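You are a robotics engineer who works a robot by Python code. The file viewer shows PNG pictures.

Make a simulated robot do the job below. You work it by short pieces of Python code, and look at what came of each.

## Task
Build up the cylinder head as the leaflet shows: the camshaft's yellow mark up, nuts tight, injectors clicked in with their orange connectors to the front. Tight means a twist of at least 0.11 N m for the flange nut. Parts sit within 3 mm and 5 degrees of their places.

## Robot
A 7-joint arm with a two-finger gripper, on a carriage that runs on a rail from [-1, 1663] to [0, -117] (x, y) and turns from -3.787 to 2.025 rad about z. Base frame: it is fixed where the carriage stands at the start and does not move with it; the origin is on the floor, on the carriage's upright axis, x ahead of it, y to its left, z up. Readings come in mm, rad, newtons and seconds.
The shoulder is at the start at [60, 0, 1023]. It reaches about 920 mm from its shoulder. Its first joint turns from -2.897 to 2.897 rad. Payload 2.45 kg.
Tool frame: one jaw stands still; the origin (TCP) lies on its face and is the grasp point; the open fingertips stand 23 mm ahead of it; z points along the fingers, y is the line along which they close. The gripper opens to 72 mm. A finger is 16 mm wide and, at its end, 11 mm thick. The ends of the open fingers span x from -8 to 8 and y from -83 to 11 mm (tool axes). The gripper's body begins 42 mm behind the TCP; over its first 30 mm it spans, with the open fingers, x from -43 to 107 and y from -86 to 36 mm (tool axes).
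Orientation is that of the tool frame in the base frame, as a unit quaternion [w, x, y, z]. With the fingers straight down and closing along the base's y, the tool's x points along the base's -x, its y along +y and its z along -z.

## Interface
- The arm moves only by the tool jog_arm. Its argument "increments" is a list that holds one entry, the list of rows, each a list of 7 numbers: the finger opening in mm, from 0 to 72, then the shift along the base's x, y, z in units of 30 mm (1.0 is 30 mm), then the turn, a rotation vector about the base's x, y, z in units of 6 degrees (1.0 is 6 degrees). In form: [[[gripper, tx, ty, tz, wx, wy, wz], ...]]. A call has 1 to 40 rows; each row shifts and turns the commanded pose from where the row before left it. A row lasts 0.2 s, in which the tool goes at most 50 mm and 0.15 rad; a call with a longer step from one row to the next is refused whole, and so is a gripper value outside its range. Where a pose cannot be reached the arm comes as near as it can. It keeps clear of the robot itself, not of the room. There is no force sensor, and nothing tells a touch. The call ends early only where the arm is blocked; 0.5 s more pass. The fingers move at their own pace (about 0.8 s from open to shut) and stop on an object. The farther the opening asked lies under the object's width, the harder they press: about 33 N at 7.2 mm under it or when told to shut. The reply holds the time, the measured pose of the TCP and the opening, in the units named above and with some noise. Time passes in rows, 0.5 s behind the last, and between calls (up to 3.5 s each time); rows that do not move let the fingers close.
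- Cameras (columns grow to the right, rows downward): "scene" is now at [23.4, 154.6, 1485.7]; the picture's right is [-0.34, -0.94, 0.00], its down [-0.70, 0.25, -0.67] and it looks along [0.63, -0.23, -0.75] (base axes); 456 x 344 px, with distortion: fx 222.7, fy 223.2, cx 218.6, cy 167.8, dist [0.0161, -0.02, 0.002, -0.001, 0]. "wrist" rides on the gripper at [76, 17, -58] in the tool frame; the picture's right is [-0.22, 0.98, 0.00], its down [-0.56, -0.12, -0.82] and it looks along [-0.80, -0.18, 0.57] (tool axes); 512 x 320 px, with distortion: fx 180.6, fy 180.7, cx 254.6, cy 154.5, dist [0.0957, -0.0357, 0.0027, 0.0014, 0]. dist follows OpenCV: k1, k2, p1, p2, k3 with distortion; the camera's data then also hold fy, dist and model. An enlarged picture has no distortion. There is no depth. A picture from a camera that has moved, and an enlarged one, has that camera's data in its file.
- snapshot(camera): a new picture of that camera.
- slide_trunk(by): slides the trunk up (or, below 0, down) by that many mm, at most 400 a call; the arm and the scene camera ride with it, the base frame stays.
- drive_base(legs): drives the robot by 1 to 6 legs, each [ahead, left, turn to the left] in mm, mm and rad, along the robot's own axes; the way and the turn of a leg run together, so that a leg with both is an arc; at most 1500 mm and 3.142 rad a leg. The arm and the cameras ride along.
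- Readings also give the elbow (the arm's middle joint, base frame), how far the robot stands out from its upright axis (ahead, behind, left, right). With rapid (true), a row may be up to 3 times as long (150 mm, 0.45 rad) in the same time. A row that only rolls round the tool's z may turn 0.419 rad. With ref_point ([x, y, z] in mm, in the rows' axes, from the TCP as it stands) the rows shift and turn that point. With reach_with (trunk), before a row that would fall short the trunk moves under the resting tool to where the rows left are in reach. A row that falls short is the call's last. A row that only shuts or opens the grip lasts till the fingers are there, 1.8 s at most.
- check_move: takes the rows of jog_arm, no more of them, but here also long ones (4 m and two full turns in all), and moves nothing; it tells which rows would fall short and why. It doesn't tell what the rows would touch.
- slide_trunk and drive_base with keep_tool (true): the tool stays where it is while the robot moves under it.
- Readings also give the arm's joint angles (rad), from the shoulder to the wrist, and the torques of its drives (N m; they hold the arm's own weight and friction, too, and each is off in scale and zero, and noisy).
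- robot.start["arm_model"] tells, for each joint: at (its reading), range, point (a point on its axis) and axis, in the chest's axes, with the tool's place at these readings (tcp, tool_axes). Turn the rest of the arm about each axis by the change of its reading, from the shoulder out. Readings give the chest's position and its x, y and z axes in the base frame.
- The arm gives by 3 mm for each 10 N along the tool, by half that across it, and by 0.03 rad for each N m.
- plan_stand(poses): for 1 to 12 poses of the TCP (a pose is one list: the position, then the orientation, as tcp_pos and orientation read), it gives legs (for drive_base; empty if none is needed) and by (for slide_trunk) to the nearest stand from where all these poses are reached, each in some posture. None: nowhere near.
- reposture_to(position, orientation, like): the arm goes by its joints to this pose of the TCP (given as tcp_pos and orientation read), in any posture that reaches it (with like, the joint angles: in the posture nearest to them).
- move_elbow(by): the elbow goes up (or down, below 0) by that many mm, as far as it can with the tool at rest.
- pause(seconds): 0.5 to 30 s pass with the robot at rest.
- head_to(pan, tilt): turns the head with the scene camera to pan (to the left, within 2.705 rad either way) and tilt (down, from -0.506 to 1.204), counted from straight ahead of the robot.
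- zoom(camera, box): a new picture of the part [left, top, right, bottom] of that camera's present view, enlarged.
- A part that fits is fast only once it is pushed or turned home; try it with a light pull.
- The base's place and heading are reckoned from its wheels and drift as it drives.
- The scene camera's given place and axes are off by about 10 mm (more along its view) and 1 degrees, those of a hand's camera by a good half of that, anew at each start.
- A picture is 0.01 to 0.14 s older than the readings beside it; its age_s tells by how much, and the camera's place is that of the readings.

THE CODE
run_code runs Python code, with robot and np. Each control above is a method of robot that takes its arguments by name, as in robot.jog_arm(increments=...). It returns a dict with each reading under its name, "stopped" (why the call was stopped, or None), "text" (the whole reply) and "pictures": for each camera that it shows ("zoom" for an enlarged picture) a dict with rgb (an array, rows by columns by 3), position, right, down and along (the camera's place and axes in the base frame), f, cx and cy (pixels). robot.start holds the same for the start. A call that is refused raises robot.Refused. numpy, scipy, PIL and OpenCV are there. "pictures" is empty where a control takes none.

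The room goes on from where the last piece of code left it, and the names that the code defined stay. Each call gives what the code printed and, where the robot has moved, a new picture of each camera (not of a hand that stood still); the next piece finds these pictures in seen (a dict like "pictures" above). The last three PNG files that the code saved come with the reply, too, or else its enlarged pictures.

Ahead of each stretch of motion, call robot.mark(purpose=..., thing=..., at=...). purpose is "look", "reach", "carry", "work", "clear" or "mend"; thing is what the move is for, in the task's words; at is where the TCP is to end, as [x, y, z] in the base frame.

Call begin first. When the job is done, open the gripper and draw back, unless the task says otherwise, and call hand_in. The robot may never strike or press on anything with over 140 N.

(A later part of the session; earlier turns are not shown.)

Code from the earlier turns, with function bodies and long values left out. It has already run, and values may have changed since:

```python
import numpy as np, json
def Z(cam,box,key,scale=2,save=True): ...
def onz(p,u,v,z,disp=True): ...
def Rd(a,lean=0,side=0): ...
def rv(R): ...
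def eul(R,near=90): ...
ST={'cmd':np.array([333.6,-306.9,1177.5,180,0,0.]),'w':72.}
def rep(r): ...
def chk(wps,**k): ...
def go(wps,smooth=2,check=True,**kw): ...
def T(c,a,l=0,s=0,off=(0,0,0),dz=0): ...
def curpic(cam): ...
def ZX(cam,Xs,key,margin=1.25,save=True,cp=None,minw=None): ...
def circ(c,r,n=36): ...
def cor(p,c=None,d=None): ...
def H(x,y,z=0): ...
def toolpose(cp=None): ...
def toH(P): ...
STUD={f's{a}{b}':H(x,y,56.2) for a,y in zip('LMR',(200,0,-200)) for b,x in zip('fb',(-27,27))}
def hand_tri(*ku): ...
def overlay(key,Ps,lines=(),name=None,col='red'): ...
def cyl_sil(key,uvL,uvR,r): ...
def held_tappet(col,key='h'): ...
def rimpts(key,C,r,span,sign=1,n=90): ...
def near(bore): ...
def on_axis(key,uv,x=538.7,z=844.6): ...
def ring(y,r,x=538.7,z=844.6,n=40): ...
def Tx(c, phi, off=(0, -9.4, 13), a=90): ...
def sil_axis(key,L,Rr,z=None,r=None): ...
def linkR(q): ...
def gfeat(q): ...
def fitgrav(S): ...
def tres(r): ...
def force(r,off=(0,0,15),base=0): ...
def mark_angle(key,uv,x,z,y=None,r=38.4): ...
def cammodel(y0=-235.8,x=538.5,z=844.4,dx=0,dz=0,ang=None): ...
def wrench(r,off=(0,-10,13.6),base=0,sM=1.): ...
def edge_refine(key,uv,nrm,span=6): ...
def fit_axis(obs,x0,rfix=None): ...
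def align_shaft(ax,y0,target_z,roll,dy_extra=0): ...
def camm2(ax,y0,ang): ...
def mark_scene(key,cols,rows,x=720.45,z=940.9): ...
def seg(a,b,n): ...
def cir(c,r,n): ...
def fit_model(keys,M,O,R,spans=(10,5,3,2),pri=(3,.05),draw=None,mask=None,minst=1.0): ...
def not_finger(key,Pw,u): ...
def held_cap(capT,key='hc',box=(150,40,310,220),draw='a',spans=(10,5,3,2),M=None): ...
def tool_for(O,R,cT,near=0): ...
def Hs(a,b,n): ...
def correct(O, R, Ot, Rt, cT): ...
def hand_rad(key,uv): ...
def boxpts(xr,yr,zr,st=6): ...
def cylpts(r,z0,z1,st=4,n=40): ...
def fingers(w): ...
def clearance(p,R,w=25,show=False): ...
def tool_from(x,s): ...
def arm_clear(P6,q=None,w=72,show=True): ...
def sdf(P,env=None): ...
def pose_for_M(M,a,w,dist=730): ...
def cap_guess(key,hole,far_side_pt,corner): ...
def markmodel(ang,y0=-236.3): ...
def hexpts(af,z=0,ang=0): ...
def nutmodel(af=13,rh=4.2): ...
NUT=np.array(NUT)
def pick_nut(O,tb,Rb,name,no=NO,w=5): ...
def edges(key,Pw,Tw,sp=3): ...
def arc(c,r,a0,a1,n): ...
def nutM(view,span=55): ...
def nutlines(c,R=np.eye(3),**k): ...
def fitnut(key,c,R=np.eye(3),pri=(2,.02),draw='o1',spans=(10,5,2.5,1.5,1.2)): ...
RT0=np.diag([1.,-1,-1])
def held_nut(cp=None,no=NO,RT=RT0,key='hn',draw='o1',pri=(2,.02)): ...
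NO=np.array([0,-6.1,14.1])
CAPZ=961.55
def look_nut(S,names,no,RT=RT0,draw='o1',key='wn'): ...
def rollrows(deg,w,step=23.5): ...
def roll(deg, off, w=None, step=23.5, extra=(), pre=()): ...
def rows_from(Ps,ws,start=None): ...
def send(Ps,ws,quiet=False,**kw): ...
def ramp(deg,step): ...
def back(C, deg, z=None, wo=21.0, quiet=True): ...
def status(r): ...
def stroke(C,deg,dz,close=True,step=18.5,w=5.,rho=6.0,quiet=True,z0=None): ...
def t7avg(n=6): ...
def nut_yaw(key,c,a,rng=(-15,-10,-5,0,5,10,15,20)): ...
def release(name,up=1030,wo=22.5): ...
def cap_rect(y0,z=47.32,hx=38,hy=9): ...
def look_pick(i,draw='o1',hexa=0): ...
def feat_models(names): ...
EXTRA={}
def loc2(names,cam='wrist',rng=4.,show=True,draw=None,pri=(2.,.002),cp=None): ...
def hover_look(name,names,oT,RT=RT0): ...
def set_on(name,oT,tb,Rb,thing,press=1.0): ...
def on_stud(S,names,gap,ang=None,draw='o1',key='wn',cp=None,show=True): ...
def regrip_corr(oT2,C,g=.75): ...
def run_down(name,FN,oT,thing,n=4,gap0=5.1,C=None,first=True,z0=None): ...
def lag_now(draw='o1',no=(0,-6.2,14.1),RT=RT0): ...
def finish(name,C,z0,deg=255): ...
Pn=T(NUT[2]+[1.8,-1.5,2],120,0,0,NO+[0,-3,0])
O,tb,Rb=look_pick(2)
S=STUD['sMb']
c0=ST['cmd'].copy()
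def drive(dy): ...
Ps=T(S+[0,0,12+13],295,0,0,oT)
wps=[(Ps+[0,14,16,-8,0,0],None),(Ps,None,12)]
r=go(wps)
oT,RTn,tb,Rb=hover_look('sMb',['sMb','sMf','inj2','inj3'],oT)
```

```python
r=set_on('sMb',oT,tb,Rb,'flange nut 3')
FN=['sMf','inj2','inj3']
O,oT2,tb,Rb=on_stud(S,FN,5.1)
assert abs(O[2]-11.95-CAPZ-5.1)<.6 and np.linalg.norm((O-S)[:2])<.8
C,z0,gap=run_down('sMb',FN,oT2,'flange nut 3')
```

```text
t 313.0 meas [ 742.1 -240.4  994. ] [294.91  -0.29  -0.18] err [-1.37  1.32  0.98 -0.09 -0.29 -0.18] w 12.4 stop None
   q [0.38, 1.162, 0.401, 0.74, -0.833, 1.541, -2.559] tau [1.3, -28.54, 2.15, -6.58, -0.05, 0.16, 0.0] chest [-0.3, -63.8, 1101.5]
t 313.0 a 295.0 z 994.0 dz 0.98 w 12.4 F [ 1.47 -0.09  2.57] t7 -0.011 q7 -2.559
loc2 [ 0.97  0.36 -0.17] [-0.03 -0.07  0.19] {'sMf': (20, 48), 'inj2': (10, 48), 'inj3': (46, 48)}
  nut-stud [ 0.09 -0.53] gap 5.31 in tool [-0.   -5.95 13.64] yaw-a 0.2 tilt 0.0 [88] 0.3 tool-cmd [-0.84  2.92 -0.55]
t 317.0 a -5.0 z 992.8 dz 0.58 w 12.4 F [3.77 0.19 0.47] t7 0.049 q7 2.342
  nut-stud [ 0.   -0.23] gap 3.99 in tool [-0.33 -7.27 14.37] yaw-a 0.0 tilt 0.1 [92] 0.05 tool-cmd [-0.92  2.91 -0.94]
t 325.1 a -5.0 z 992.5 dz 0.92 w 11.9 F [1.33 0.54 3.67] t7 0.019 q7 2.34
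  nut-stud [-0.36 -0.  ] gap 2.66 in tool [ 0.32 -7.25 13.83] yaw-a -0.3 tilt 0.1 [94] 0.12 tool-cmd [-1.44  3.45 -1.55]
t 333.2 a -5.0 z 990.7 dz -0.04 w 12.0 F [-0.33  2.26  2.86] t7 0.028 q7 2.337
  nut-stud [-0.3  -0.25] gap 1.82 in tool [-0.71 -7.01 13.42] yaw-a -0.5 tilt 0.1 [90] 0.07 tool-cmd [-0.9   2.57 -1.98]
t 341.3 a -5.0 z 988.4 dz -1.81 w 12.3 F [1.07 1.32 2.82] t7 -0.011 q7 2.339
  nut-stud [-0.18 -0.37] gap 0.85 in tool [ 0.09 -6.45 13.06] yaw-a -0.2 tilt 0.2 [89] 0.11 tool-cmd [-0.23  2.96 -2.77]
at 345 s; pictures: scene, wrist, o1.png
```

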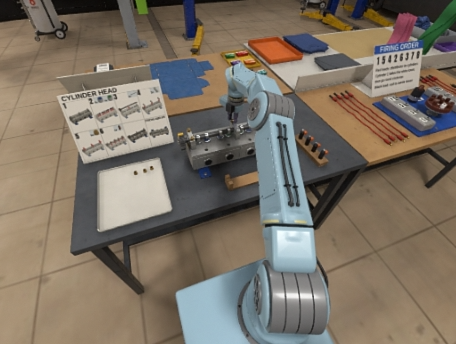

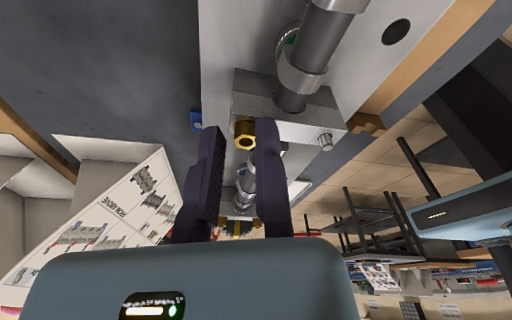

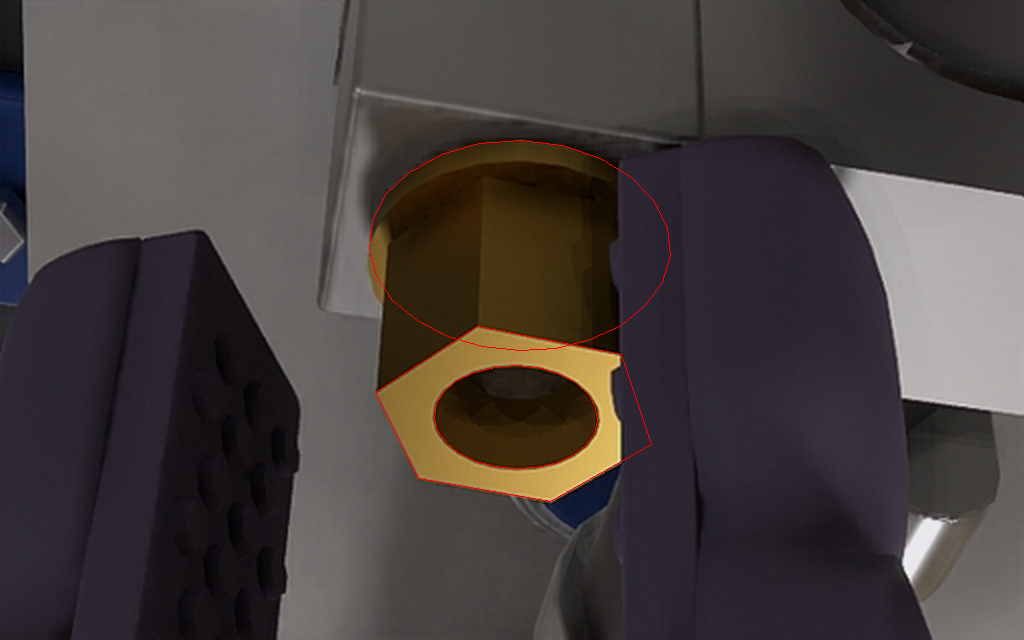

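```python
r=finish('sMb',C,z0,262)
```

```text
t 349.1 a 33.0 z 988.5 dz -1.64 w 12.4 F [ 2.61  0.84 -0.28] t7 0.268 q7 1.716
  lag (np.float64(4.1), np.float64(37.80879290758036), [83], 0.3)
at 349 s; pictures: scene, wrist, o1.png
```

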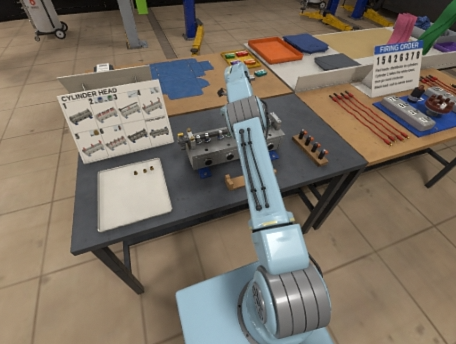

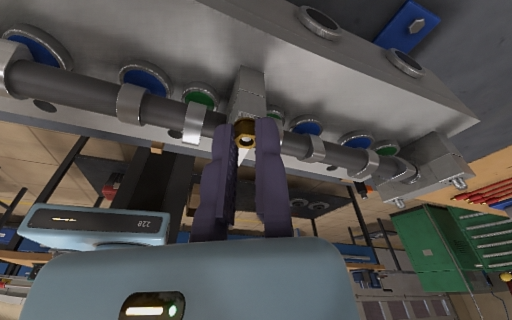

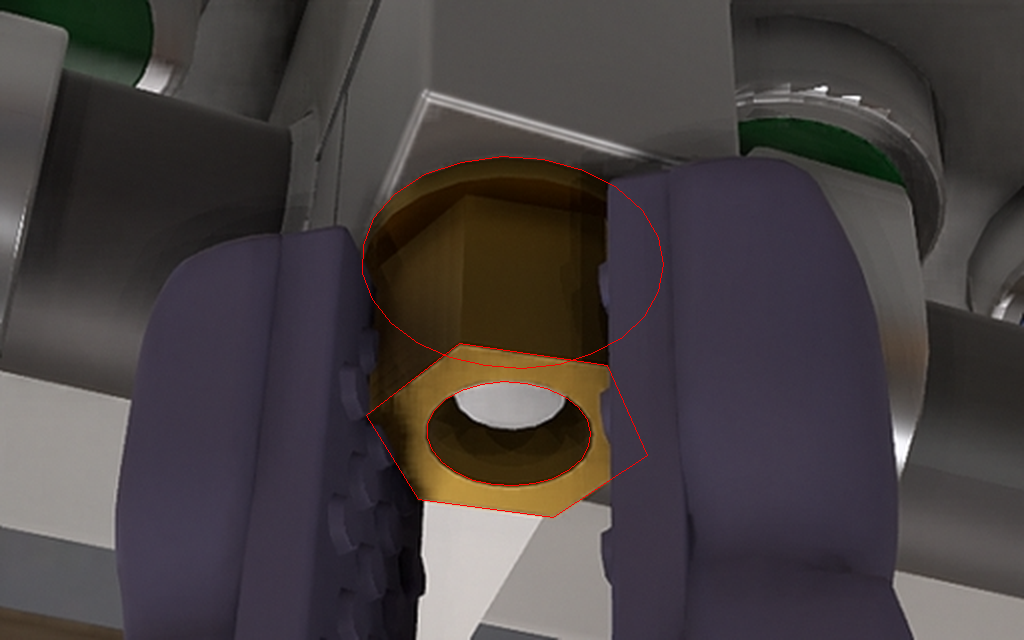

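```python
wps=release('flange nut 3')
r=go(wps+[(wps[-1][0]+[0,0,16,0,0,0],22.5,20)],smooth=1)
Pn=T(NUT[4]+[.9,-2.3,1.5],120,0,0,NO+[0,-3,0]);c0=ST['cmd'].copy()
robot.mark(purpose='reach',thing='flange nut 4',at=[float(x) for x in Pn[:3]])
wps=[(np.r_[742,-120,1032,55,0,0],22.5),(np.r_[738,62,1030,85,0,0],22.5),(np.r_[Pn[0],Pn[1]-18,Pn[2]+85,112,0,0],22.5),(Pn+[0,0,24,0,0,0],22.5,25)]
print(chk(wps+[(Pn,None)]))
for w in wps: clearance(w[0][:3],Rd(*w[0][3:]),22.5,True)
r=go(wps)
O,tb,Rb=look_pick(4)
```

```text
t 350.3 meas [ 750.6 -245.5 1017.2] [32.99 -0.22  0.07] err [-2.46  1.06 -2.94 -0.01 -0.22  0.07] w 22.0 stop None
   q [0.161, 1.199, -0.386, 0.574, -0.152, 1.689, 1.682] tau [0.64, -31.8, -1.81, -7.83, 0.13, 0.07, 0.04] chest [-0.1, -63.9, 1102.0]
('every row is in reach', 18)
{'body': (107.7, 'gear'), 'box': (123.4, 'pedM'), 'ring': (140.3, 'studL'), 'neck': (165.5, 'studL'), 'wrist': (217.6, 'gear'), 'cam': (117.2, 'gear'), 'fing': (55.5, 'shaft')} wrist [ 742.  -120.  1213.6]
{'body': (93.2, 'gear'), 'box': (96.0, 'gear'), 'ring': (122.0, 'gear'), 'neck': (148.1, 'gear'), 'wrist': (205.0, 'gear'), 'cam': (148.1, 'gear'), 'fing': (39.7, 'gear')} wrist [ 738.    62.  1211.6]
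{'body': (95.5, 'gear'), 'box': (96.9, 'gear'), 'ring': (109.1, 'gear'), 'neck': (115.4, 'gear'), 'wrist': (132.4, 'gear'), 'cam': (170.8, 'bench'), 'fing': (93.8, 'bench')} wrist [ 739.08  168.25 1097.4 ]
{'body': (97.8, 'bench'), 'box': (101.8, 'bench'), 'ring': (126.8, 'gear'), 'neck': (124.4, 'gear'), 'wrist': (118.1, 'gear'), 'cam': (109.8, 'bench'), 'fing': (32.8, 'bench')} wrist [ 739.08  186.25 1036.4 ]
t 354.2 meas [736.8 187.  852. ] [120.16   0.16  -0.04] err [-2.28  0.75 -2.8   0.16  0.16 -0.04] w 22.0 stop None
   q [-0.372, 1.433, -0.068, 0.524, -0.325, 1.403, 0.977] tau [0.62, -31.21, -0.57, -7.47, -0.05, 0.06, 0.02] chest [-0.3, -63.9, 1102.3]
nut [730.36 183.78 815.8 ] [-0.08  0.06  0.12] [104] 0.05 in tool [-0.02 -7.65 36.07]
at 354 s; pictures: scene, wrist, o1.png
```

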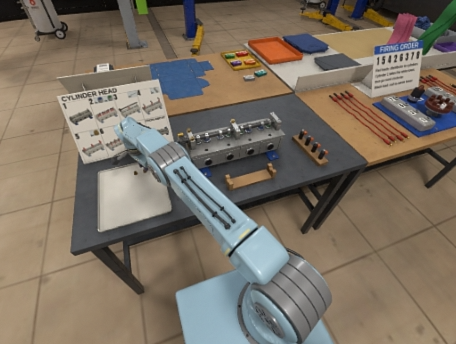

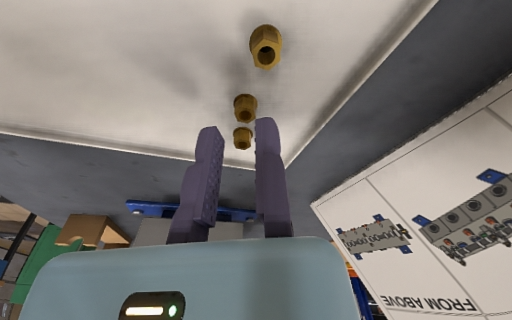

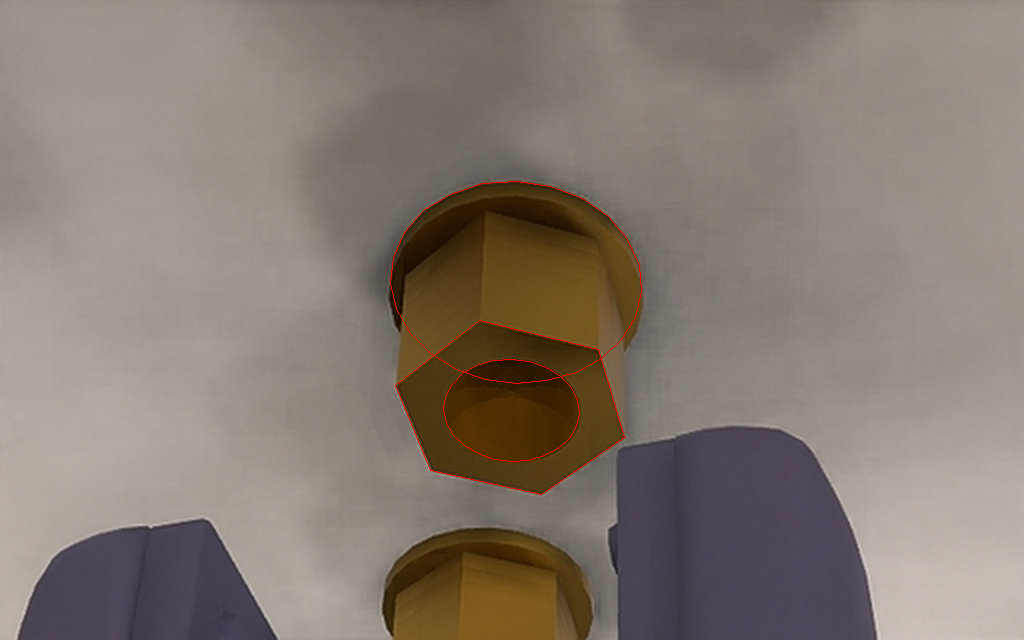

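```python
r=pick_nut(O,tb,Rb,'flange nut 4',no=np.array([0,-6.3,13.8]))
oT,RTn=held_nut(None,NO,draw=None);assert 11.5<r['width']<13.3 and np.linalg.norm(oT-NO)<1.8
S=STUD['sMf'];c0=ST['cmd'].copy();Ps=T(S+[1,-2.8,12+13+1.5],300,0,0,oT)
robot.mark(purpose='carry',thing='flange nut 4',at=[float(x) for x in Ps[:3]])
wps=[(c0+[0,0,22,0,0,0],None,14),(np.r_[728,140,960,160,0,0],None),(np.r_[715,55,1032,195,0,0],None),(np.r_[700,-70,1036,235,0,0],None),(Ps+[0,8,17,-7,0,0],None),(Ps,None,12)]
def path_clear(wps,w=13):
    cur=ST['cmd'].copy();m=[]
    for wp in wps:
        m.append(min(clearance((cur+(wp[0]-cur)*f)[:3],Rd(*(cur+(wp[0]-cur)*f)[3:]),w) for f in np.linspace(.1,1,10)));cur=wp[0]
    return m
print(path_clear(wps))
r=go(wps)
oT,RTn,tb,Rb=hover_look('sMf',['sMf','NsMb','inj2','inj3'],oT)
```

```text
t 356.1 meas [735.7 186.9 830.2] [120.16   0.16  -0.04] err [-2.39  1.24 -2.33  0.16  0.16 -0.04] w 12.3 stop None
   q [-0.37, 1.484, -0.068, 0.48, -0.323, 1.396, 0.983] tau [1.17, -31.14, -0.03, -7.77, -0.08, 0.25, -0.02] chest [-0.3, -63.9, 1102.3]
nut world [730.9  185.5  816.26] in tool [ 0.6  -6.   14.24] rot in tool [-0.1   0.1   0.01] [79] 0.34
[12.7, 41.0, 26.1, 29.4, 34.2, 17.2]
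t 362.5 meas [ 688.4 -239.  1009.3] [300.15  -0.1   -0.06] err [-0.97  2.12 -1.87  0.15 -0.1  -0.06] w 12.3 stop None
   q [0.515, 0.99, 0.52, 1.133, -0.853, 1.34, -2.47] tau [0.73, -27.85, 3.24, -7.16, -0.03, -0.09, 0.05] chest [-0.3, -63.8, 1102.0]
loc2 [ 1.23  0.69 -0.93] [-0.09  0.12  0.01] {'sMf': (12, 48), 'NsMb': (38, 60), 'inj2': (19, 48), 'inj3': (26, 26)}
nut world [ 694.24 -235.97  994.27] in tool [ 0.55 -6.01 14.27] rot in tool [-0.2  -0.07 -0.08] [89] 0.07
tool [ 688.82 -238.53 1008.56] [300.24  -0.1   -0.17] tool-cmd [-0.55  2.6  -2.61] nut-stud [ 0.37 -0.13 23.84]
at 362 s; pictures: scene, wrist, o1.png
```

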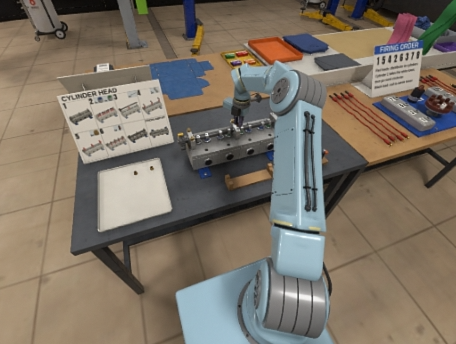

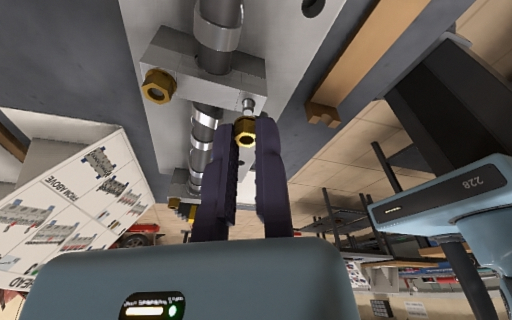

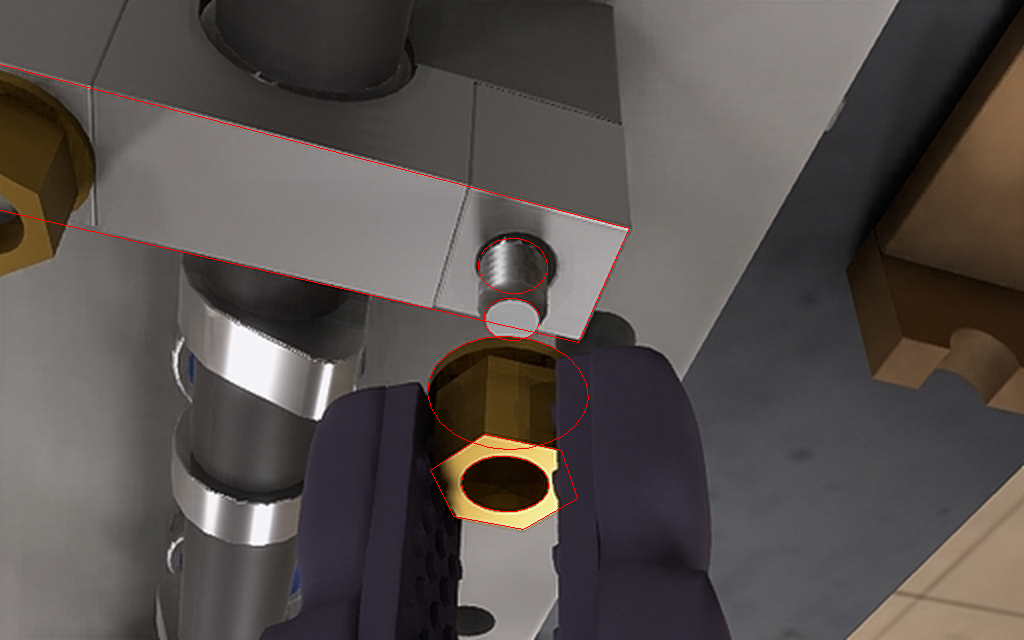

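```python
OX=[0.]
def stroke(C,deg,dz,close=True,step=18.3,w=5.,rho=6.0,quiet=True,z0=None):
    c0=ST['cmd'].copy();Ps=[];z0=c0[2] if z0 is None else z0
    if close: OX[0]=0.;P=T([C[0],C[1],z0],c0[3],0,0,(0,-rho,0));Ps=[P,P]
    Ps+=[T([C[0],C[1],z0+dz*f],c0[3]-deg*f,0,0,(OX[0],-rho,0)) for f in ramp(deg,step)]
    return send(Ps,[w]*len(Ps),quiet)
r=set_on('sMf',oT,tb,Rb,'flange nut 4')
FN=['NsMb','inj3']
O,oT2,tb,Rb=on_stud(S,FN,5.1);OX[0]=oT2[0]
assert abs(O[2]-11.95-CAPZ-5.1)<.6 and np.linalg.norm((O-S)[:2])<.8
C,z0,gap=run_down('sMf',FN,oT2,'flange nut 4')
```

```text
t 363.6 meas [ 688.1 -237.9  993.7] [300.    -0.04  -0.16] err [-0.9   3.3  -0.8  -0.   -0.04 -0.16] w 12.3 stop None
   q [0.517, 1.007, 0.517, 1.148, -0.852, 1.302, -2.447] tau [0.62, -25.37, 2.62, -6.23, -0.09, 0.18, 0.08] chest [-0.4, -63.8, 1102.1]
t 363.6 a 300.0 z 993.7 dz -0.8 w 12.3 F [1.27 0.11 3.44] t7 0.069 q7 -2.447
loc2 [ 0.76  0.25 -0.16] [-0.   -0.01  0.13] {'NsMb': (47, 60), 'inj3': (34, 35)}
  nut-stud [ 0.01 -0.14] gap 5.15 in tool [ 0.65 -5.99 14.4 ] yaw-a 0.2 tilt 0.1 [90] 0.24 tool-cmd [-0.61  2.8  -1.43]
t 367.6 a 0.0 z 992.4 dz -1.3 w 12.3 F [2.16 1.11 1.72] t7 -0.011 q7 2.155
  nut-stud [-0.01 -0.25] gap 4.17 in tool [-0.21 -7.33 14.51] yaw-a -0.6 tilt 0.1 [94] 0.05 tool-cmd [-0.58  2.39 -2.08]
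t 375.6 a 0.0 z 991.6 dz -1.35 w 12.0 F [ 2.13 -0.89  1.23] t7 0.018 q7 2.15
  nut-stud [ 0.01 -0.25] gap 3.17 in tool [ 0.33 -7.53 13.93] yaw-a -0.3 tilt 0.0 [95] 0.04 tool-cmd [-1.09  2.6  -2.35]
t 383.6 a 0.0 z 990.9 dz -1.14 w 11.6 F [-0.75  1.11  3.  ] t7 -0.011 q7 2.168
  nut-stud [ 0.02 -0.25] gap 2.2 in tool [ 0.05 -7.25 13.62] yaw-a 2.4 tilt 0.1 [94] 0.31 tool-cmd [-1.    2.57 -2.7 ]
t 391.7 a 0.0 z 988.9 dz -2.46 w 12.0 F [1.11 1.07 2.79] t7 -0.022 q7 2.164
  nut-stud [-0.15 -0.12] gap 0.73 in tool [ 0.51 -7.24 13.39] yaw-a 0.2 tilt 0.2 [94] 0.1 tool-cmd [-1.45  3.14 -3.72]
at 395 s; pictures: scene, wrist, o1.png
```

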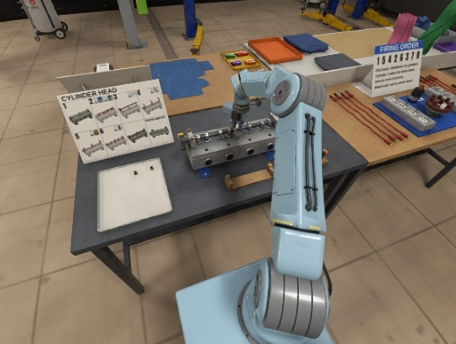

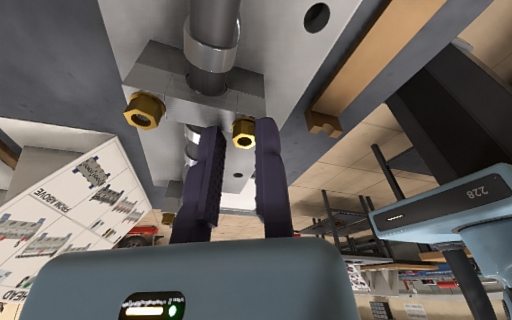

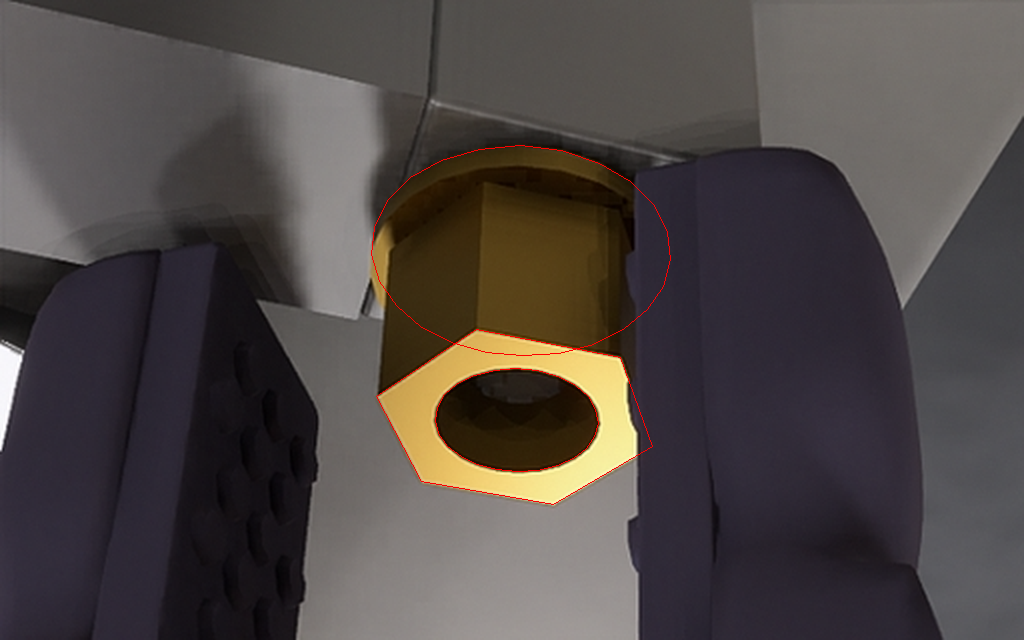

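```python
r=finish('sMf',C,z0,264)
```

```text
t 399.2 a 36.0 z 988.9 dz -2.14 w 12.8 F [-0.44  1.82  1.86] t7 0.219 q7 1.635
  lag (np.float64(6.1), np.float64(43.13767414708216), [84], 0.33)
at 399 s; pictures: scene, wrist, o1.png
```

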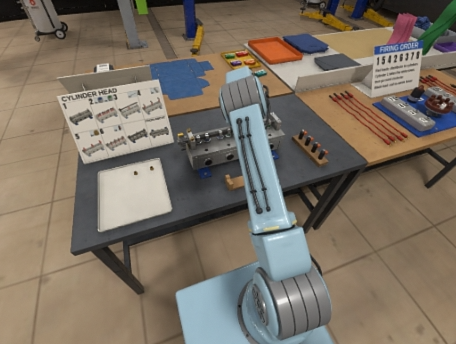

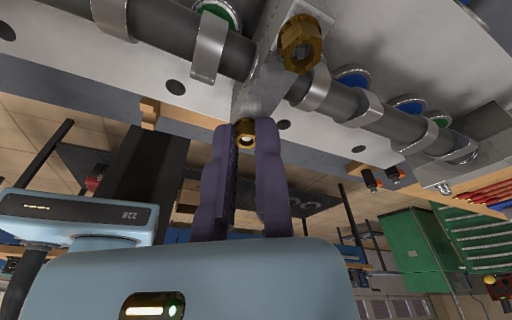

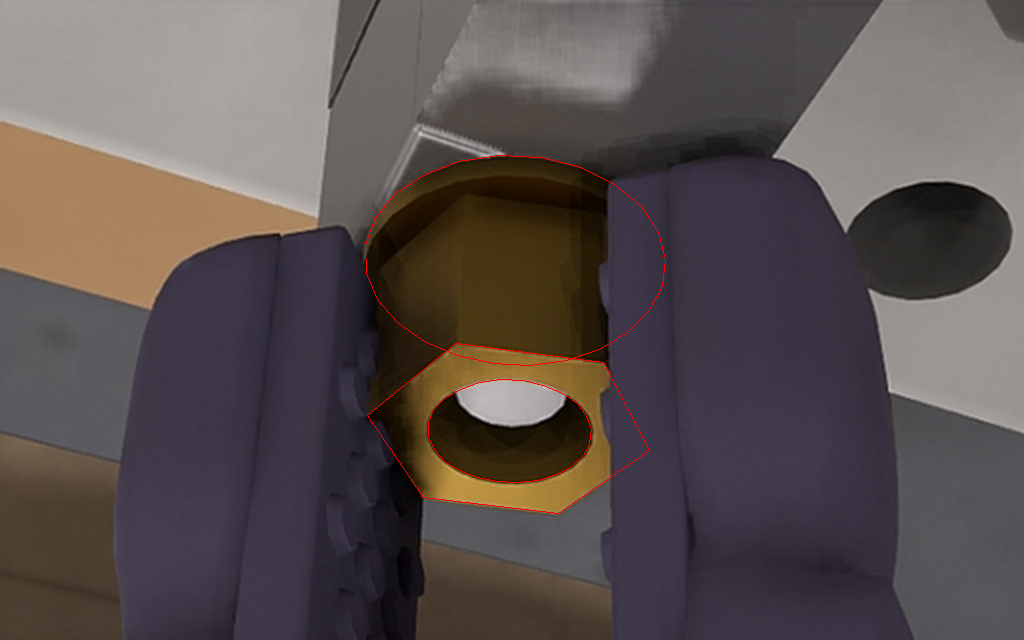

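```python
wps=release('flange nut 4')
r=go(wps+[(wps[-1][0]+[0,0,16,0,0,0],22.5,20)],smooth=1)
Pn=T(NUT[5]+[1.2,-1.5,2.3],120,0,0,NO+[0,-3,0]);c0=ST['cmd'].copy()
robot.mark(purpose='reach',thing='flange nut 5',at=[float(x) for x in Pn[:3]])
wps=[(np.r_[708,-120,1032,57,0,0],22.5),(np.r_[728,58,1030,88,0,0],22.5),(np.r_[Pn[0],Pn[1]-15,Pn[2]+85,112,0,0],22.5),(Pn+[0,0,24,0,0,0],22.5,25)]
print(chk(wps+[(Pn,None)]),path_clear(wps,22.5))
r=go(wps)
O,tb,Rb=look_pick(5)
```

```text
t 400.4 meas [ 699.7 -243.9 1018. ] [36.62  0.07  0.22] err [-0.73  2.38 -3.04  0.62  0.07  0.22] w 22.4 stop None
   q [0.089, 0.998, -0.428, 1.042, -0.005, 1.389, 1.623] tau [1.3, -28.95, -2.89, -7.01, -0.01, 0.12, 0.04] chest [0.8, -64.4, 1102.1]
('every row is in reach', 18) [28.1, 27.4, 37.5, 33.6]
t 404.2 meas [742.8 157.2 850.8] [120.67  -0.     0.  ] err [-2.78  1.35 -4.8   0.67 -0.    0.  ] w 22.4 stop None
   q [-0.347, 1.41, -0.127, 0.583, -0.246, 1.361, 0.922] tau [1.16, -31.95, -0.43, -7.25, 0.04, 0.1, 0.04] chest [0.7, -64.4, 1102.2]
nut [736.16 153.3  815.77] [ 0.02  0.17 -0.88] [104] 0.22 in tool [-1.21 -8.64 35.25]
at 404 s; pictures: scene, wrist, o1.png
```

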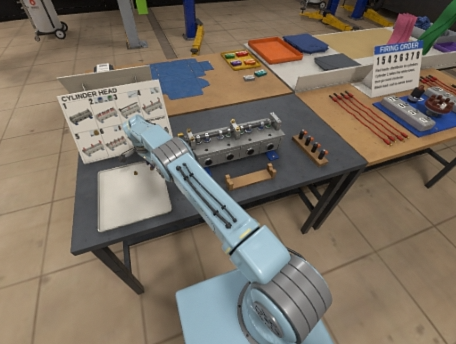

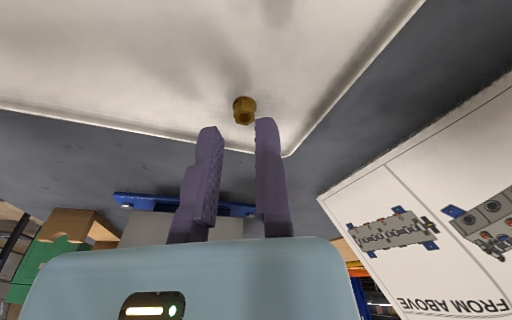

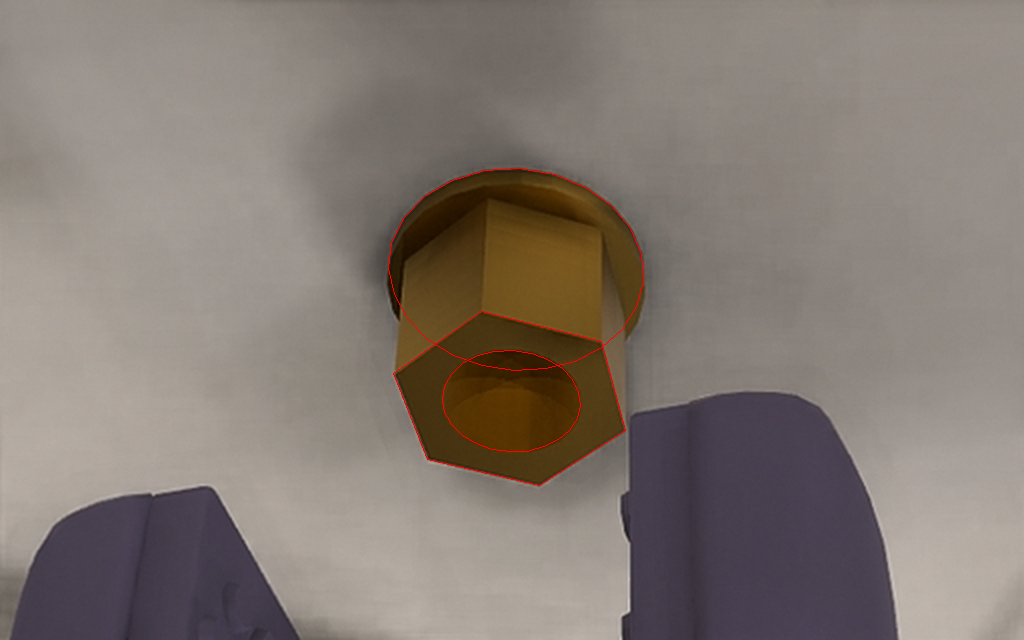

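```python
r=pick_nut(O,tb,Rb,'flange nut 5',no=np.array([0,-6.3,13.8]))
oT,RTn=held_nut(None,NO,draw=None);assert 11.5<r['width']<13.3 and np.linalg.norm(oT-NO)<1.8
S=STUD['sRf'];c0=ST['cmd'].copy();Ps=T(S+[0,0,12+13],290,0,0,oT)
robot.mark(purpose='carry',thing='flange nut 5',at=[float(x) for x in Ps[:3]])
wps=[(c0+[0,0,22,0,0,0],None,14),(np.r_[735,115,965,157,0,0],None),(np.r_[727,50,1038,185,0,0],None)]
print(path_clear(wps))
r=go(wps)
r=drive(-51)
Ps=T(S+[.8,-2,12+13+1],290,0,0,oT)
wps=[(Ps+[0,14,18,-7,0,0],None),(Ps,None,12)]
print(path_clear(wps),chk(wps))
r=go(wps)
oT,RTn,tb,Rb=hover_look('sRf',['sRf','sRb','inj3','inj4'],oT)
```

```text
t 406.3 meas [741.8 155.7 831.8] [120.57  -0.     0.  ] err [-2.51  1.97 -2.35  0.57 -0.    0.  ] w 12.2 stop None
   q [-0.344, 1.445, -0.126, 0.567, -0.239, 1.337, 0.93] tau [1.27, -30.61, 0.23, -7.6, 0.01, 0.16, 0.07] chest [0.7, -64.5, 1102.1]
nut world [736.73 156.32 820.44] in tool [ 2.84 -5.06 11.08] rot in tool [-0.36  3.01 -1.52] [75] 0.88
Traceback (most recent call last):
  File "code149", line 2, in <module>
    oT,RTn=held_nut(None,NO,draw=None);assert 11.5<r['width']<13.3 and np.linalg.norm(oT-NO)<1.8
                                              ^^^^^^^^^^^^^^^^^^^^^^^^^^^^^^^^^^^^^^^^^^^^^^^^^^
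AssertionError
at 406 s; pictures: scene, wrist, 1080_zoom.png
```

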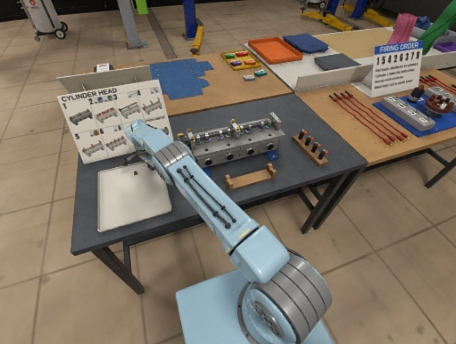

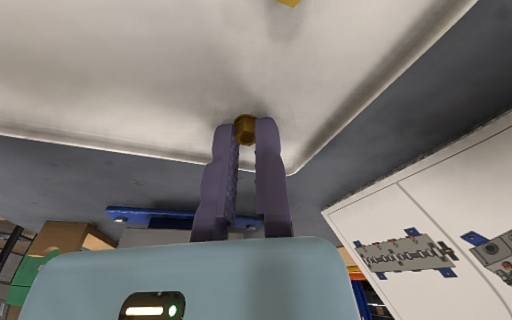

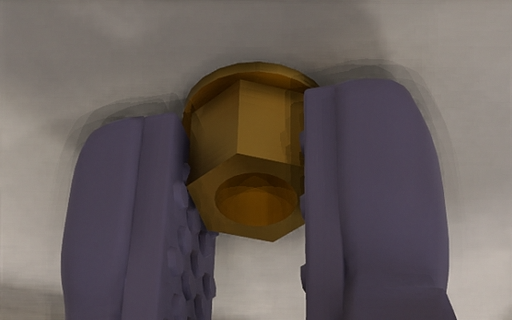

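```python
def held_nut(cp=None,no=NO,RT=RT0,key='hn',draw='o1',pri=(2,.02)):
    cp=curpic('wrist') if cp is None else cp
    tb,Rb=toolpose(cp);c=tb+Rb@np.array(no);R0_=Rb@RT
    ZX('wrist',np.r_[circ(c,14),circ(c-[0,0,12],14)],key,cp=cp,save=False)
    best=None
    for d in [(0,0,0),(0,0,1.2),(0,0,-1.2),(0,0,2.4),(0,0,-2.4)]:
        O,R,n,e=fitnut(key,c+Rb@d,R0_,pri=pri,draw=None,spans=(7,4,2,1.5,1.2));sc=e+.004*(100-n[0])
        if best is None or sc<best[0]: best=(sc,O,R,n,e)
    _,O,R,n,e=best
    if draw: overlay(key,[],nutlines(O,R),name=draw)
    oT=(O-tb)@Rb;RTn=Rb.T@R
    print('nut world',O,'in tool',oT,'rot in tool',np.degrees(rv(RTn@RT0.T)),n,e)
    return oT,RTn
oT,RTn=held_nut(None,NO)
```

```text
nut world [736.99 154.03 816.27] in tool [ 0.74 -6.   15.26] rot in tool [ 0.11 -0.02  0.2 ] [84] 0.36
at 406 s; pictures: o1.png
```

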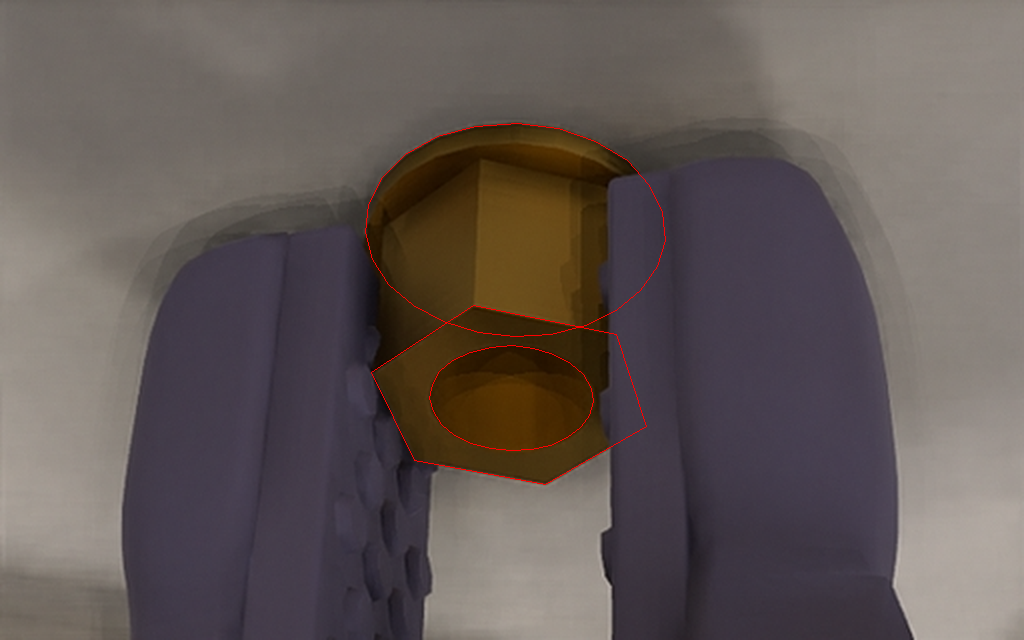

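```python
S=STUD['sRf'];c0=ST['cmd'].copy();Ps=T(S+[0,0,12+13],290,0,0,oT)
robot.mark(purpose='carry',thing='flange nut 5',at=[float(x) for x in Ps[:3]])
wps=[(c0+[0,0,22,0,0,0],None,14),(np.r_[735,115,965,157,0,0],None),(np.r_[727,50,1038,185,0,0],None)]
print(path_clear(wps))
r=go(wps)
r=drive(-51)
Ps=T(S+[.8,-2,12+13+1],290,0,0,oT)
wps=[(Ps+[0,14,18,-7,0,0],None),(Ps,None,12)]
print(path_clear(wps),chk(wps))
r=go(wps)
oT,RTn,tb,Rb=hover_look('sRf',['sRf','sRb','inj3','inj4'],oT)
```

```text
[14.4, 20.7, 24.8]
t 409.2 meas [ 724.9   52.3 1034.9] [185.39  -0.11   0.01] err [-2.1   2.3  -3.1   0.39 -0.11  0.01] w 12.2 stop None
   q [-0.141, 0.981, 0.077, 0.958, -0.476, 1.426, -0.293] tau [1.5, -28.95, 0.52, -8.65, -0.3, 0.14, 0.01] chest [0.9, -64.4, 1102.1]
None t: 410.4
tcp_pos: [725.2, 3.1, 1034.6]
orientation: [0.002, -0.047, 0.999, 0.0]
width: 12.2
joint angles: [-0.141, 0.981, 0.077, 0.96, -0.475, 1.424, -0.293]
joint torques: [0.68, -28.22, 0.33, -8.31, -0.24, 0.07, -0.06]
elbow: [412.8, -59.8, 1297.1]
trunk travel left (down, up): [-586.0, 4.0]
robot
[ 725.99    3.18 1034.13  185.48   -0.04   -0.08]
t 410.4 meas [ 725.2    3.1 1034.6] [185.39  -0.23   0.01] err [-0.79 -0.08  0.47 -0.1  -0.19  0.09] w 12.2 stop None
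   q [-0.141, 0.981, 0.077, 0.96, -0.475, 1.424, -0.293] tau [0.68, -28.22, 0.33, -8.31, -0.24, 0.07, -0.06] chest [0.2, -113.7, 1101.5]
[37.5, 35.2] ('every row is in reach', 16)
t 414.1 meas [ 688.8 -439.7 1011.2] [289.95  -0.     0.  ] err [-0.33 -0.5  -0.49 -0.05 -0.    0.  ] w 12.2 stop None
   q [0.585, 1.159, 0.361, 0.682, -0.817, 1.602, -2.751] tau [0.75, -31.15, 1.82, -7.94, -0.06, -0.08, 0.0] chest [0.2, -114.0, 1101.5]
loc2 [0.01 0.67 0.3 ] [-0.22 -0.01  0.13] {'sRf': (19, 48), 'sRb': (24, 48), 'inj3': (11, 48), 'inj4': (39, 48)}
nut world [ 695.38 -437.3   995.54] in tool [ 0.65 -6.01 15.31] rot in tool [ 0.1  -0.12  0.06] [91] 0.37
tool [ 689.55 -438.79 1010.86] [290.    -0.2   -0.08] tool-cmd [ 0.42  0.42 -0.83] nut-stud [ 1.16 -1.45 25.11]
at 414 s; pictures: scene, wrist, o1.png
```

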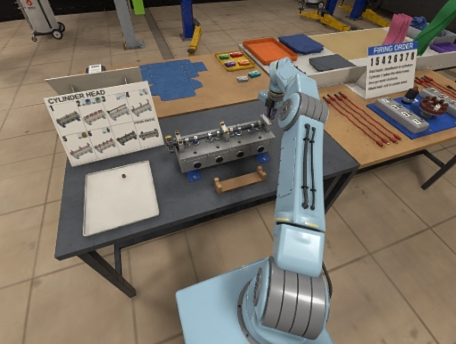

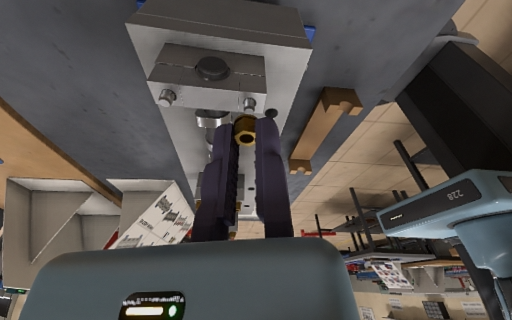

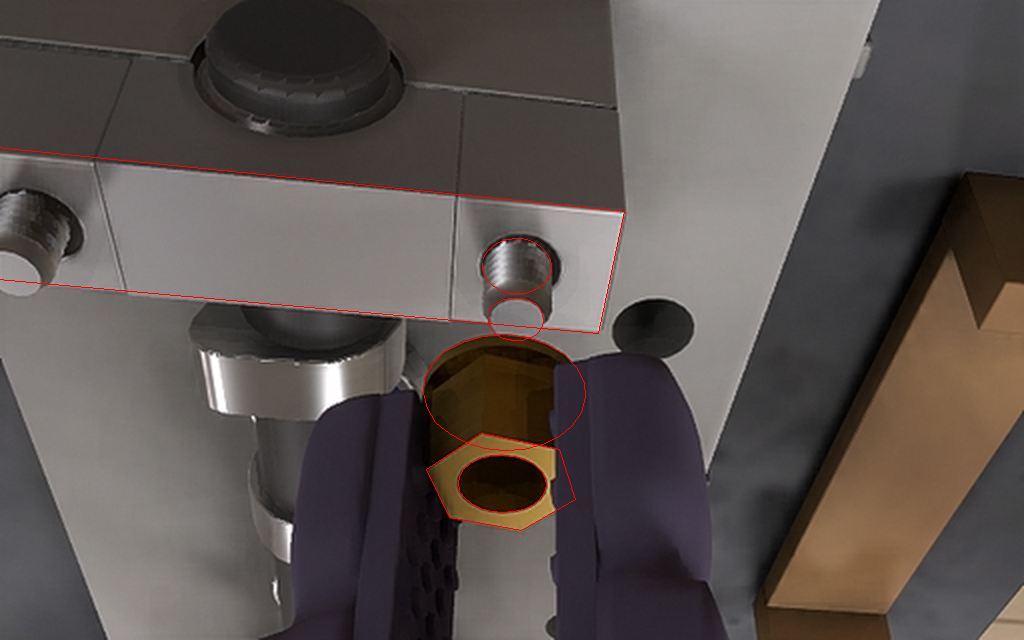

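```python
r=set_on('sRf',oT,tb,Rb,'flange nut 5')
FN=['sRb','inj4']
O,oT2,tb,Rb=on_stud(S,FN,5.1);OX[0]=oT2[0]
assert abs(O[2]-11.95-CAPZ-5.1)<.6 and np.linalg.norm((O-S)[:2])<.8
C,z0,gap=run_down('sRf',FN,oT2,'flange nut 5')
```

```text
t 415.6 meas [ 686.5 -438.3  995.3] [289.95  -0.07   0.09] err [-1.47 -0.35  1.55 -0.05 -0.07  0.09] w 12.2 stop None
   q [0.593, 1.166, 0.367, 0.721, -0.803, 1.545, -2.716] tau [2.19, -29.46, 1.5, -6.76, -0.24, -0.25, 0.1] chest [0.1, -114.0, 1101.5]
t 415.6 a 290.0 z 995.3 dz 1.55 w 12.2 F [0.05 1.41 2.65] t7 0.089 q7 -2.716
loc2 [0. 0. 0.] [0. 0. 0.] {'sRb': (14, 48), 'inj4': (0, 48)}
  nut-stud [-0.51 -1.16] gap 5.81 in tool [ 0.56 -5.98 15.38] yaw-a 0.0 tilt 0.3 [91] 0.33 tool-cmd [-0.1  -0.61  0.93]
Traceback (most recent call last):
  File "code152", line 4, in <module>
    assert abs(O[2]-11.95-CAPZ-5.1)<.6 and np.linalg.norm((O-S)[:2])<.8
           ^^^^^^^^^^^^^^^^^^^^^^^^^^^^^^^^^^^^^^^^^^^^^^^^^^^^^^^^^^^^
AssertionError
at 416 s; pictures: scene, wrist, o1.png
```

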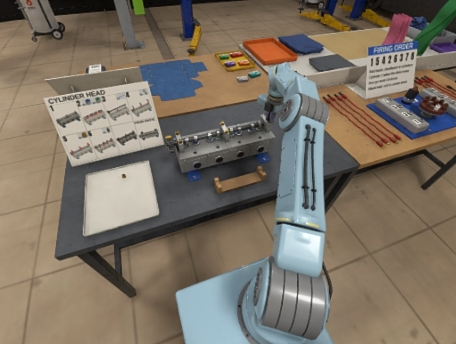

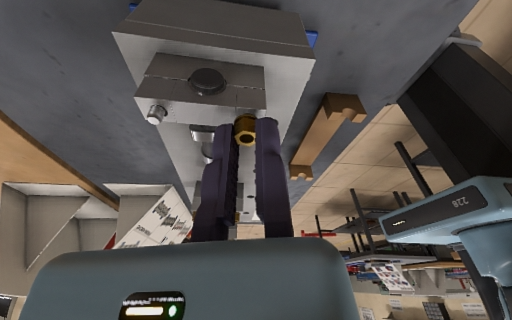

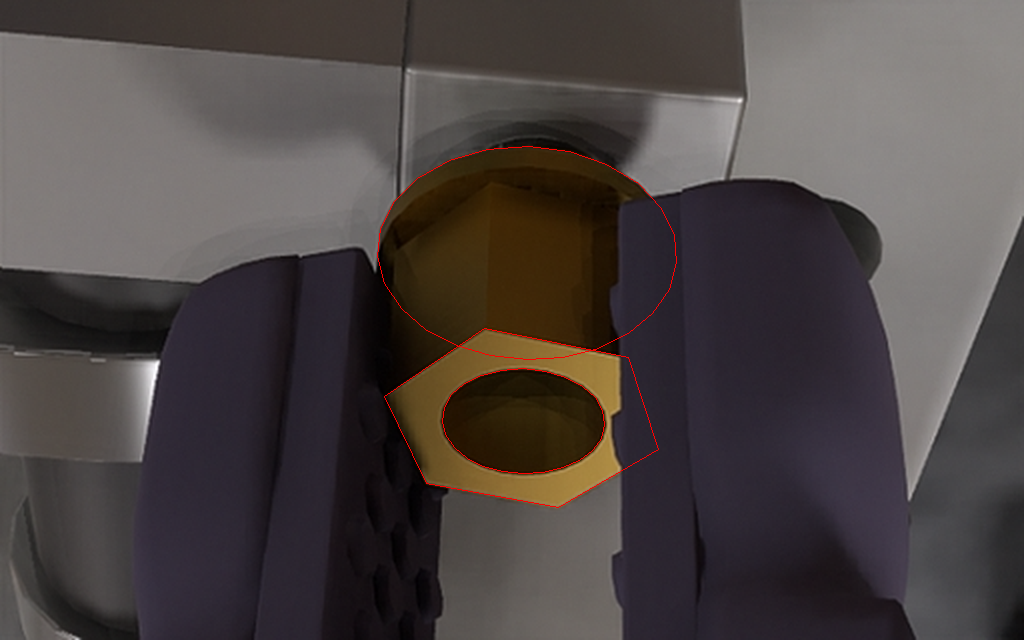

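```python
def corner(x,y,z,dx,dy,n=12): return np.r_[seg(H(x,y,z),H(x+dx,y,z),n),seg(H(x,y,z),H(x,y+dy,z),n)]
EXTRA['cRf']=corner(-38,-209,47.32,20,12);EXTRA['cRb']=corner(38,-209,47.32,-20,7)
EXTRA['dRf']=corner(-75,-217.5,0,25,25);EXTRA['dRb']=corner(62,-217.5,0,-25,25)
FN=['sRb','cRf','cRb','dRf','dRb']
O,oT2,tb,Rb=on_stud(S,FN,5.1)
cp=curpic('wrist');Z('wrist',[90,0,346,160],'w50',save=False)
overlay('w50',np.concatenate([M[:,:3] for M in feat_models(FN).values()]),name='o2')
```

```text
loc2 [ 0.23  0.52 -0.45] [ 0.02 -0.04  0.11] {'sRb': (25, 48), 'cRf': (11, 24), 'cRb': (0, 24), 'dRf': (13, 24), 'dRb': (14, 24)}
  nut-stud [-0.2  -0.65] gap 5.31 in tool [ 0.55 -6.   15.38] yaw-a -0.1 tilt 0.2 [91] 0.31 tool-cmd [ 0.21 -0.1   0.45]
at 416 s; pictures: o1.png, o2.png
```

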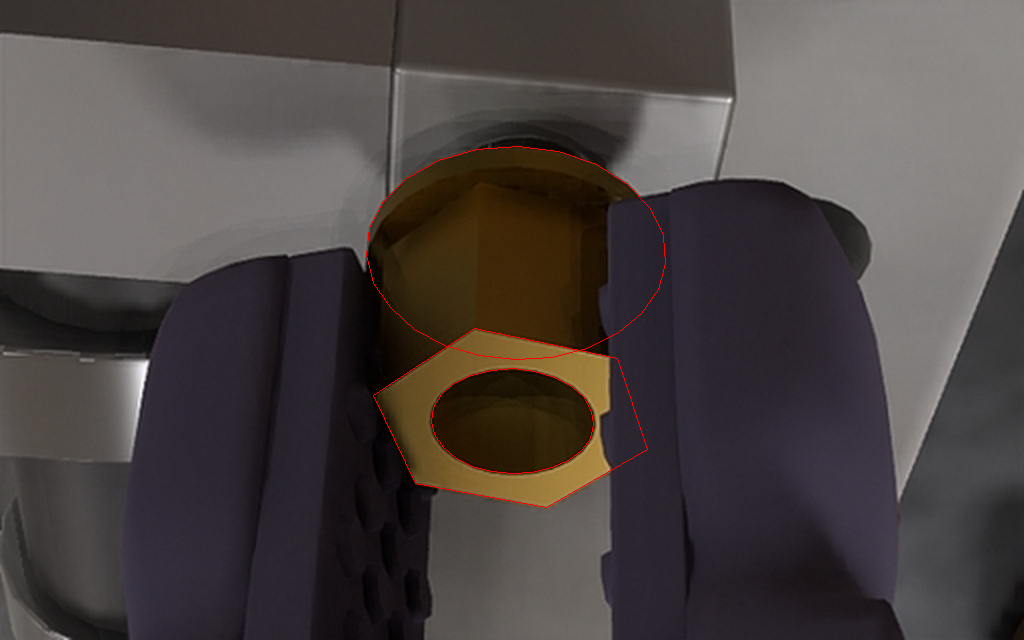

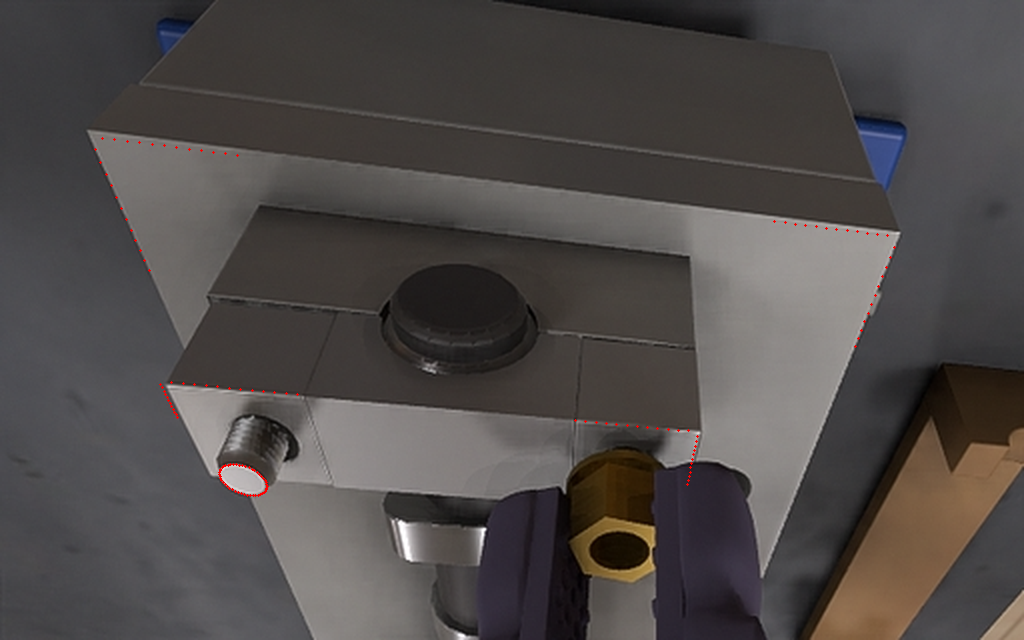

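```python
def calib_extra(n,sp=9):
    M=EXTRA[n].copy();key='L'+n;E,nr,ok=edges(key,M[:,:3],M[:,3:],sp);h=len(M)//2
    P=np.array([onz(cor(key),*e,M[0,2],disp=False) for e in E]);d=P-M[:,:3]
    for sl in [slice(0,h),slice(h,None)]:
        if ok[sl].sum()>3:
            t=M[sl][0,3:];nn=np.cross([0,0,1],t);v=np.median(d[sl][ok[sl]]@nn);M[sl,:3]+=nn*v;print(n,np.round(nn*v,2))
    EXTRA[n]=M
for n in ['cRf','cRb','dRf','dRb']: calib_extra(n)
OX[0]=oT2[0]
C,z0,gap=run_down('sRf',FN,oT2,'flange nut 5')
```

```text
cRf [ 0.   -0.02 -0.  ]
cRf [-0.02 -0.    0.  ]
cRb [-0.    0.41 -0.  ]
cRb [-0.66 -0.    0.  ]
dRf [ 0.   -0.84 -0.  ]
dRf [-0.01 -0.    0.  ]
dRb [ 0.   -0.99  0.  ]
dRb [ 0.01  0.   -0.  ]
t 419.5 a -10.0 z 994.0 dz 1.05 w 12.2 F [ 0.8   2.72 -1.78] t7 -0.041 q7 2.199
  nut-stud [-0.17 -0.71] gap 4.35 in tool [-0.8  -7.81 16.81] yaw-a -0.3 tilt 0.2 [98] 0.28 tool-cmd [-0.09 -1.09  1.09]
check
at 423 s; pictures: scene, wrist, o1.png
```

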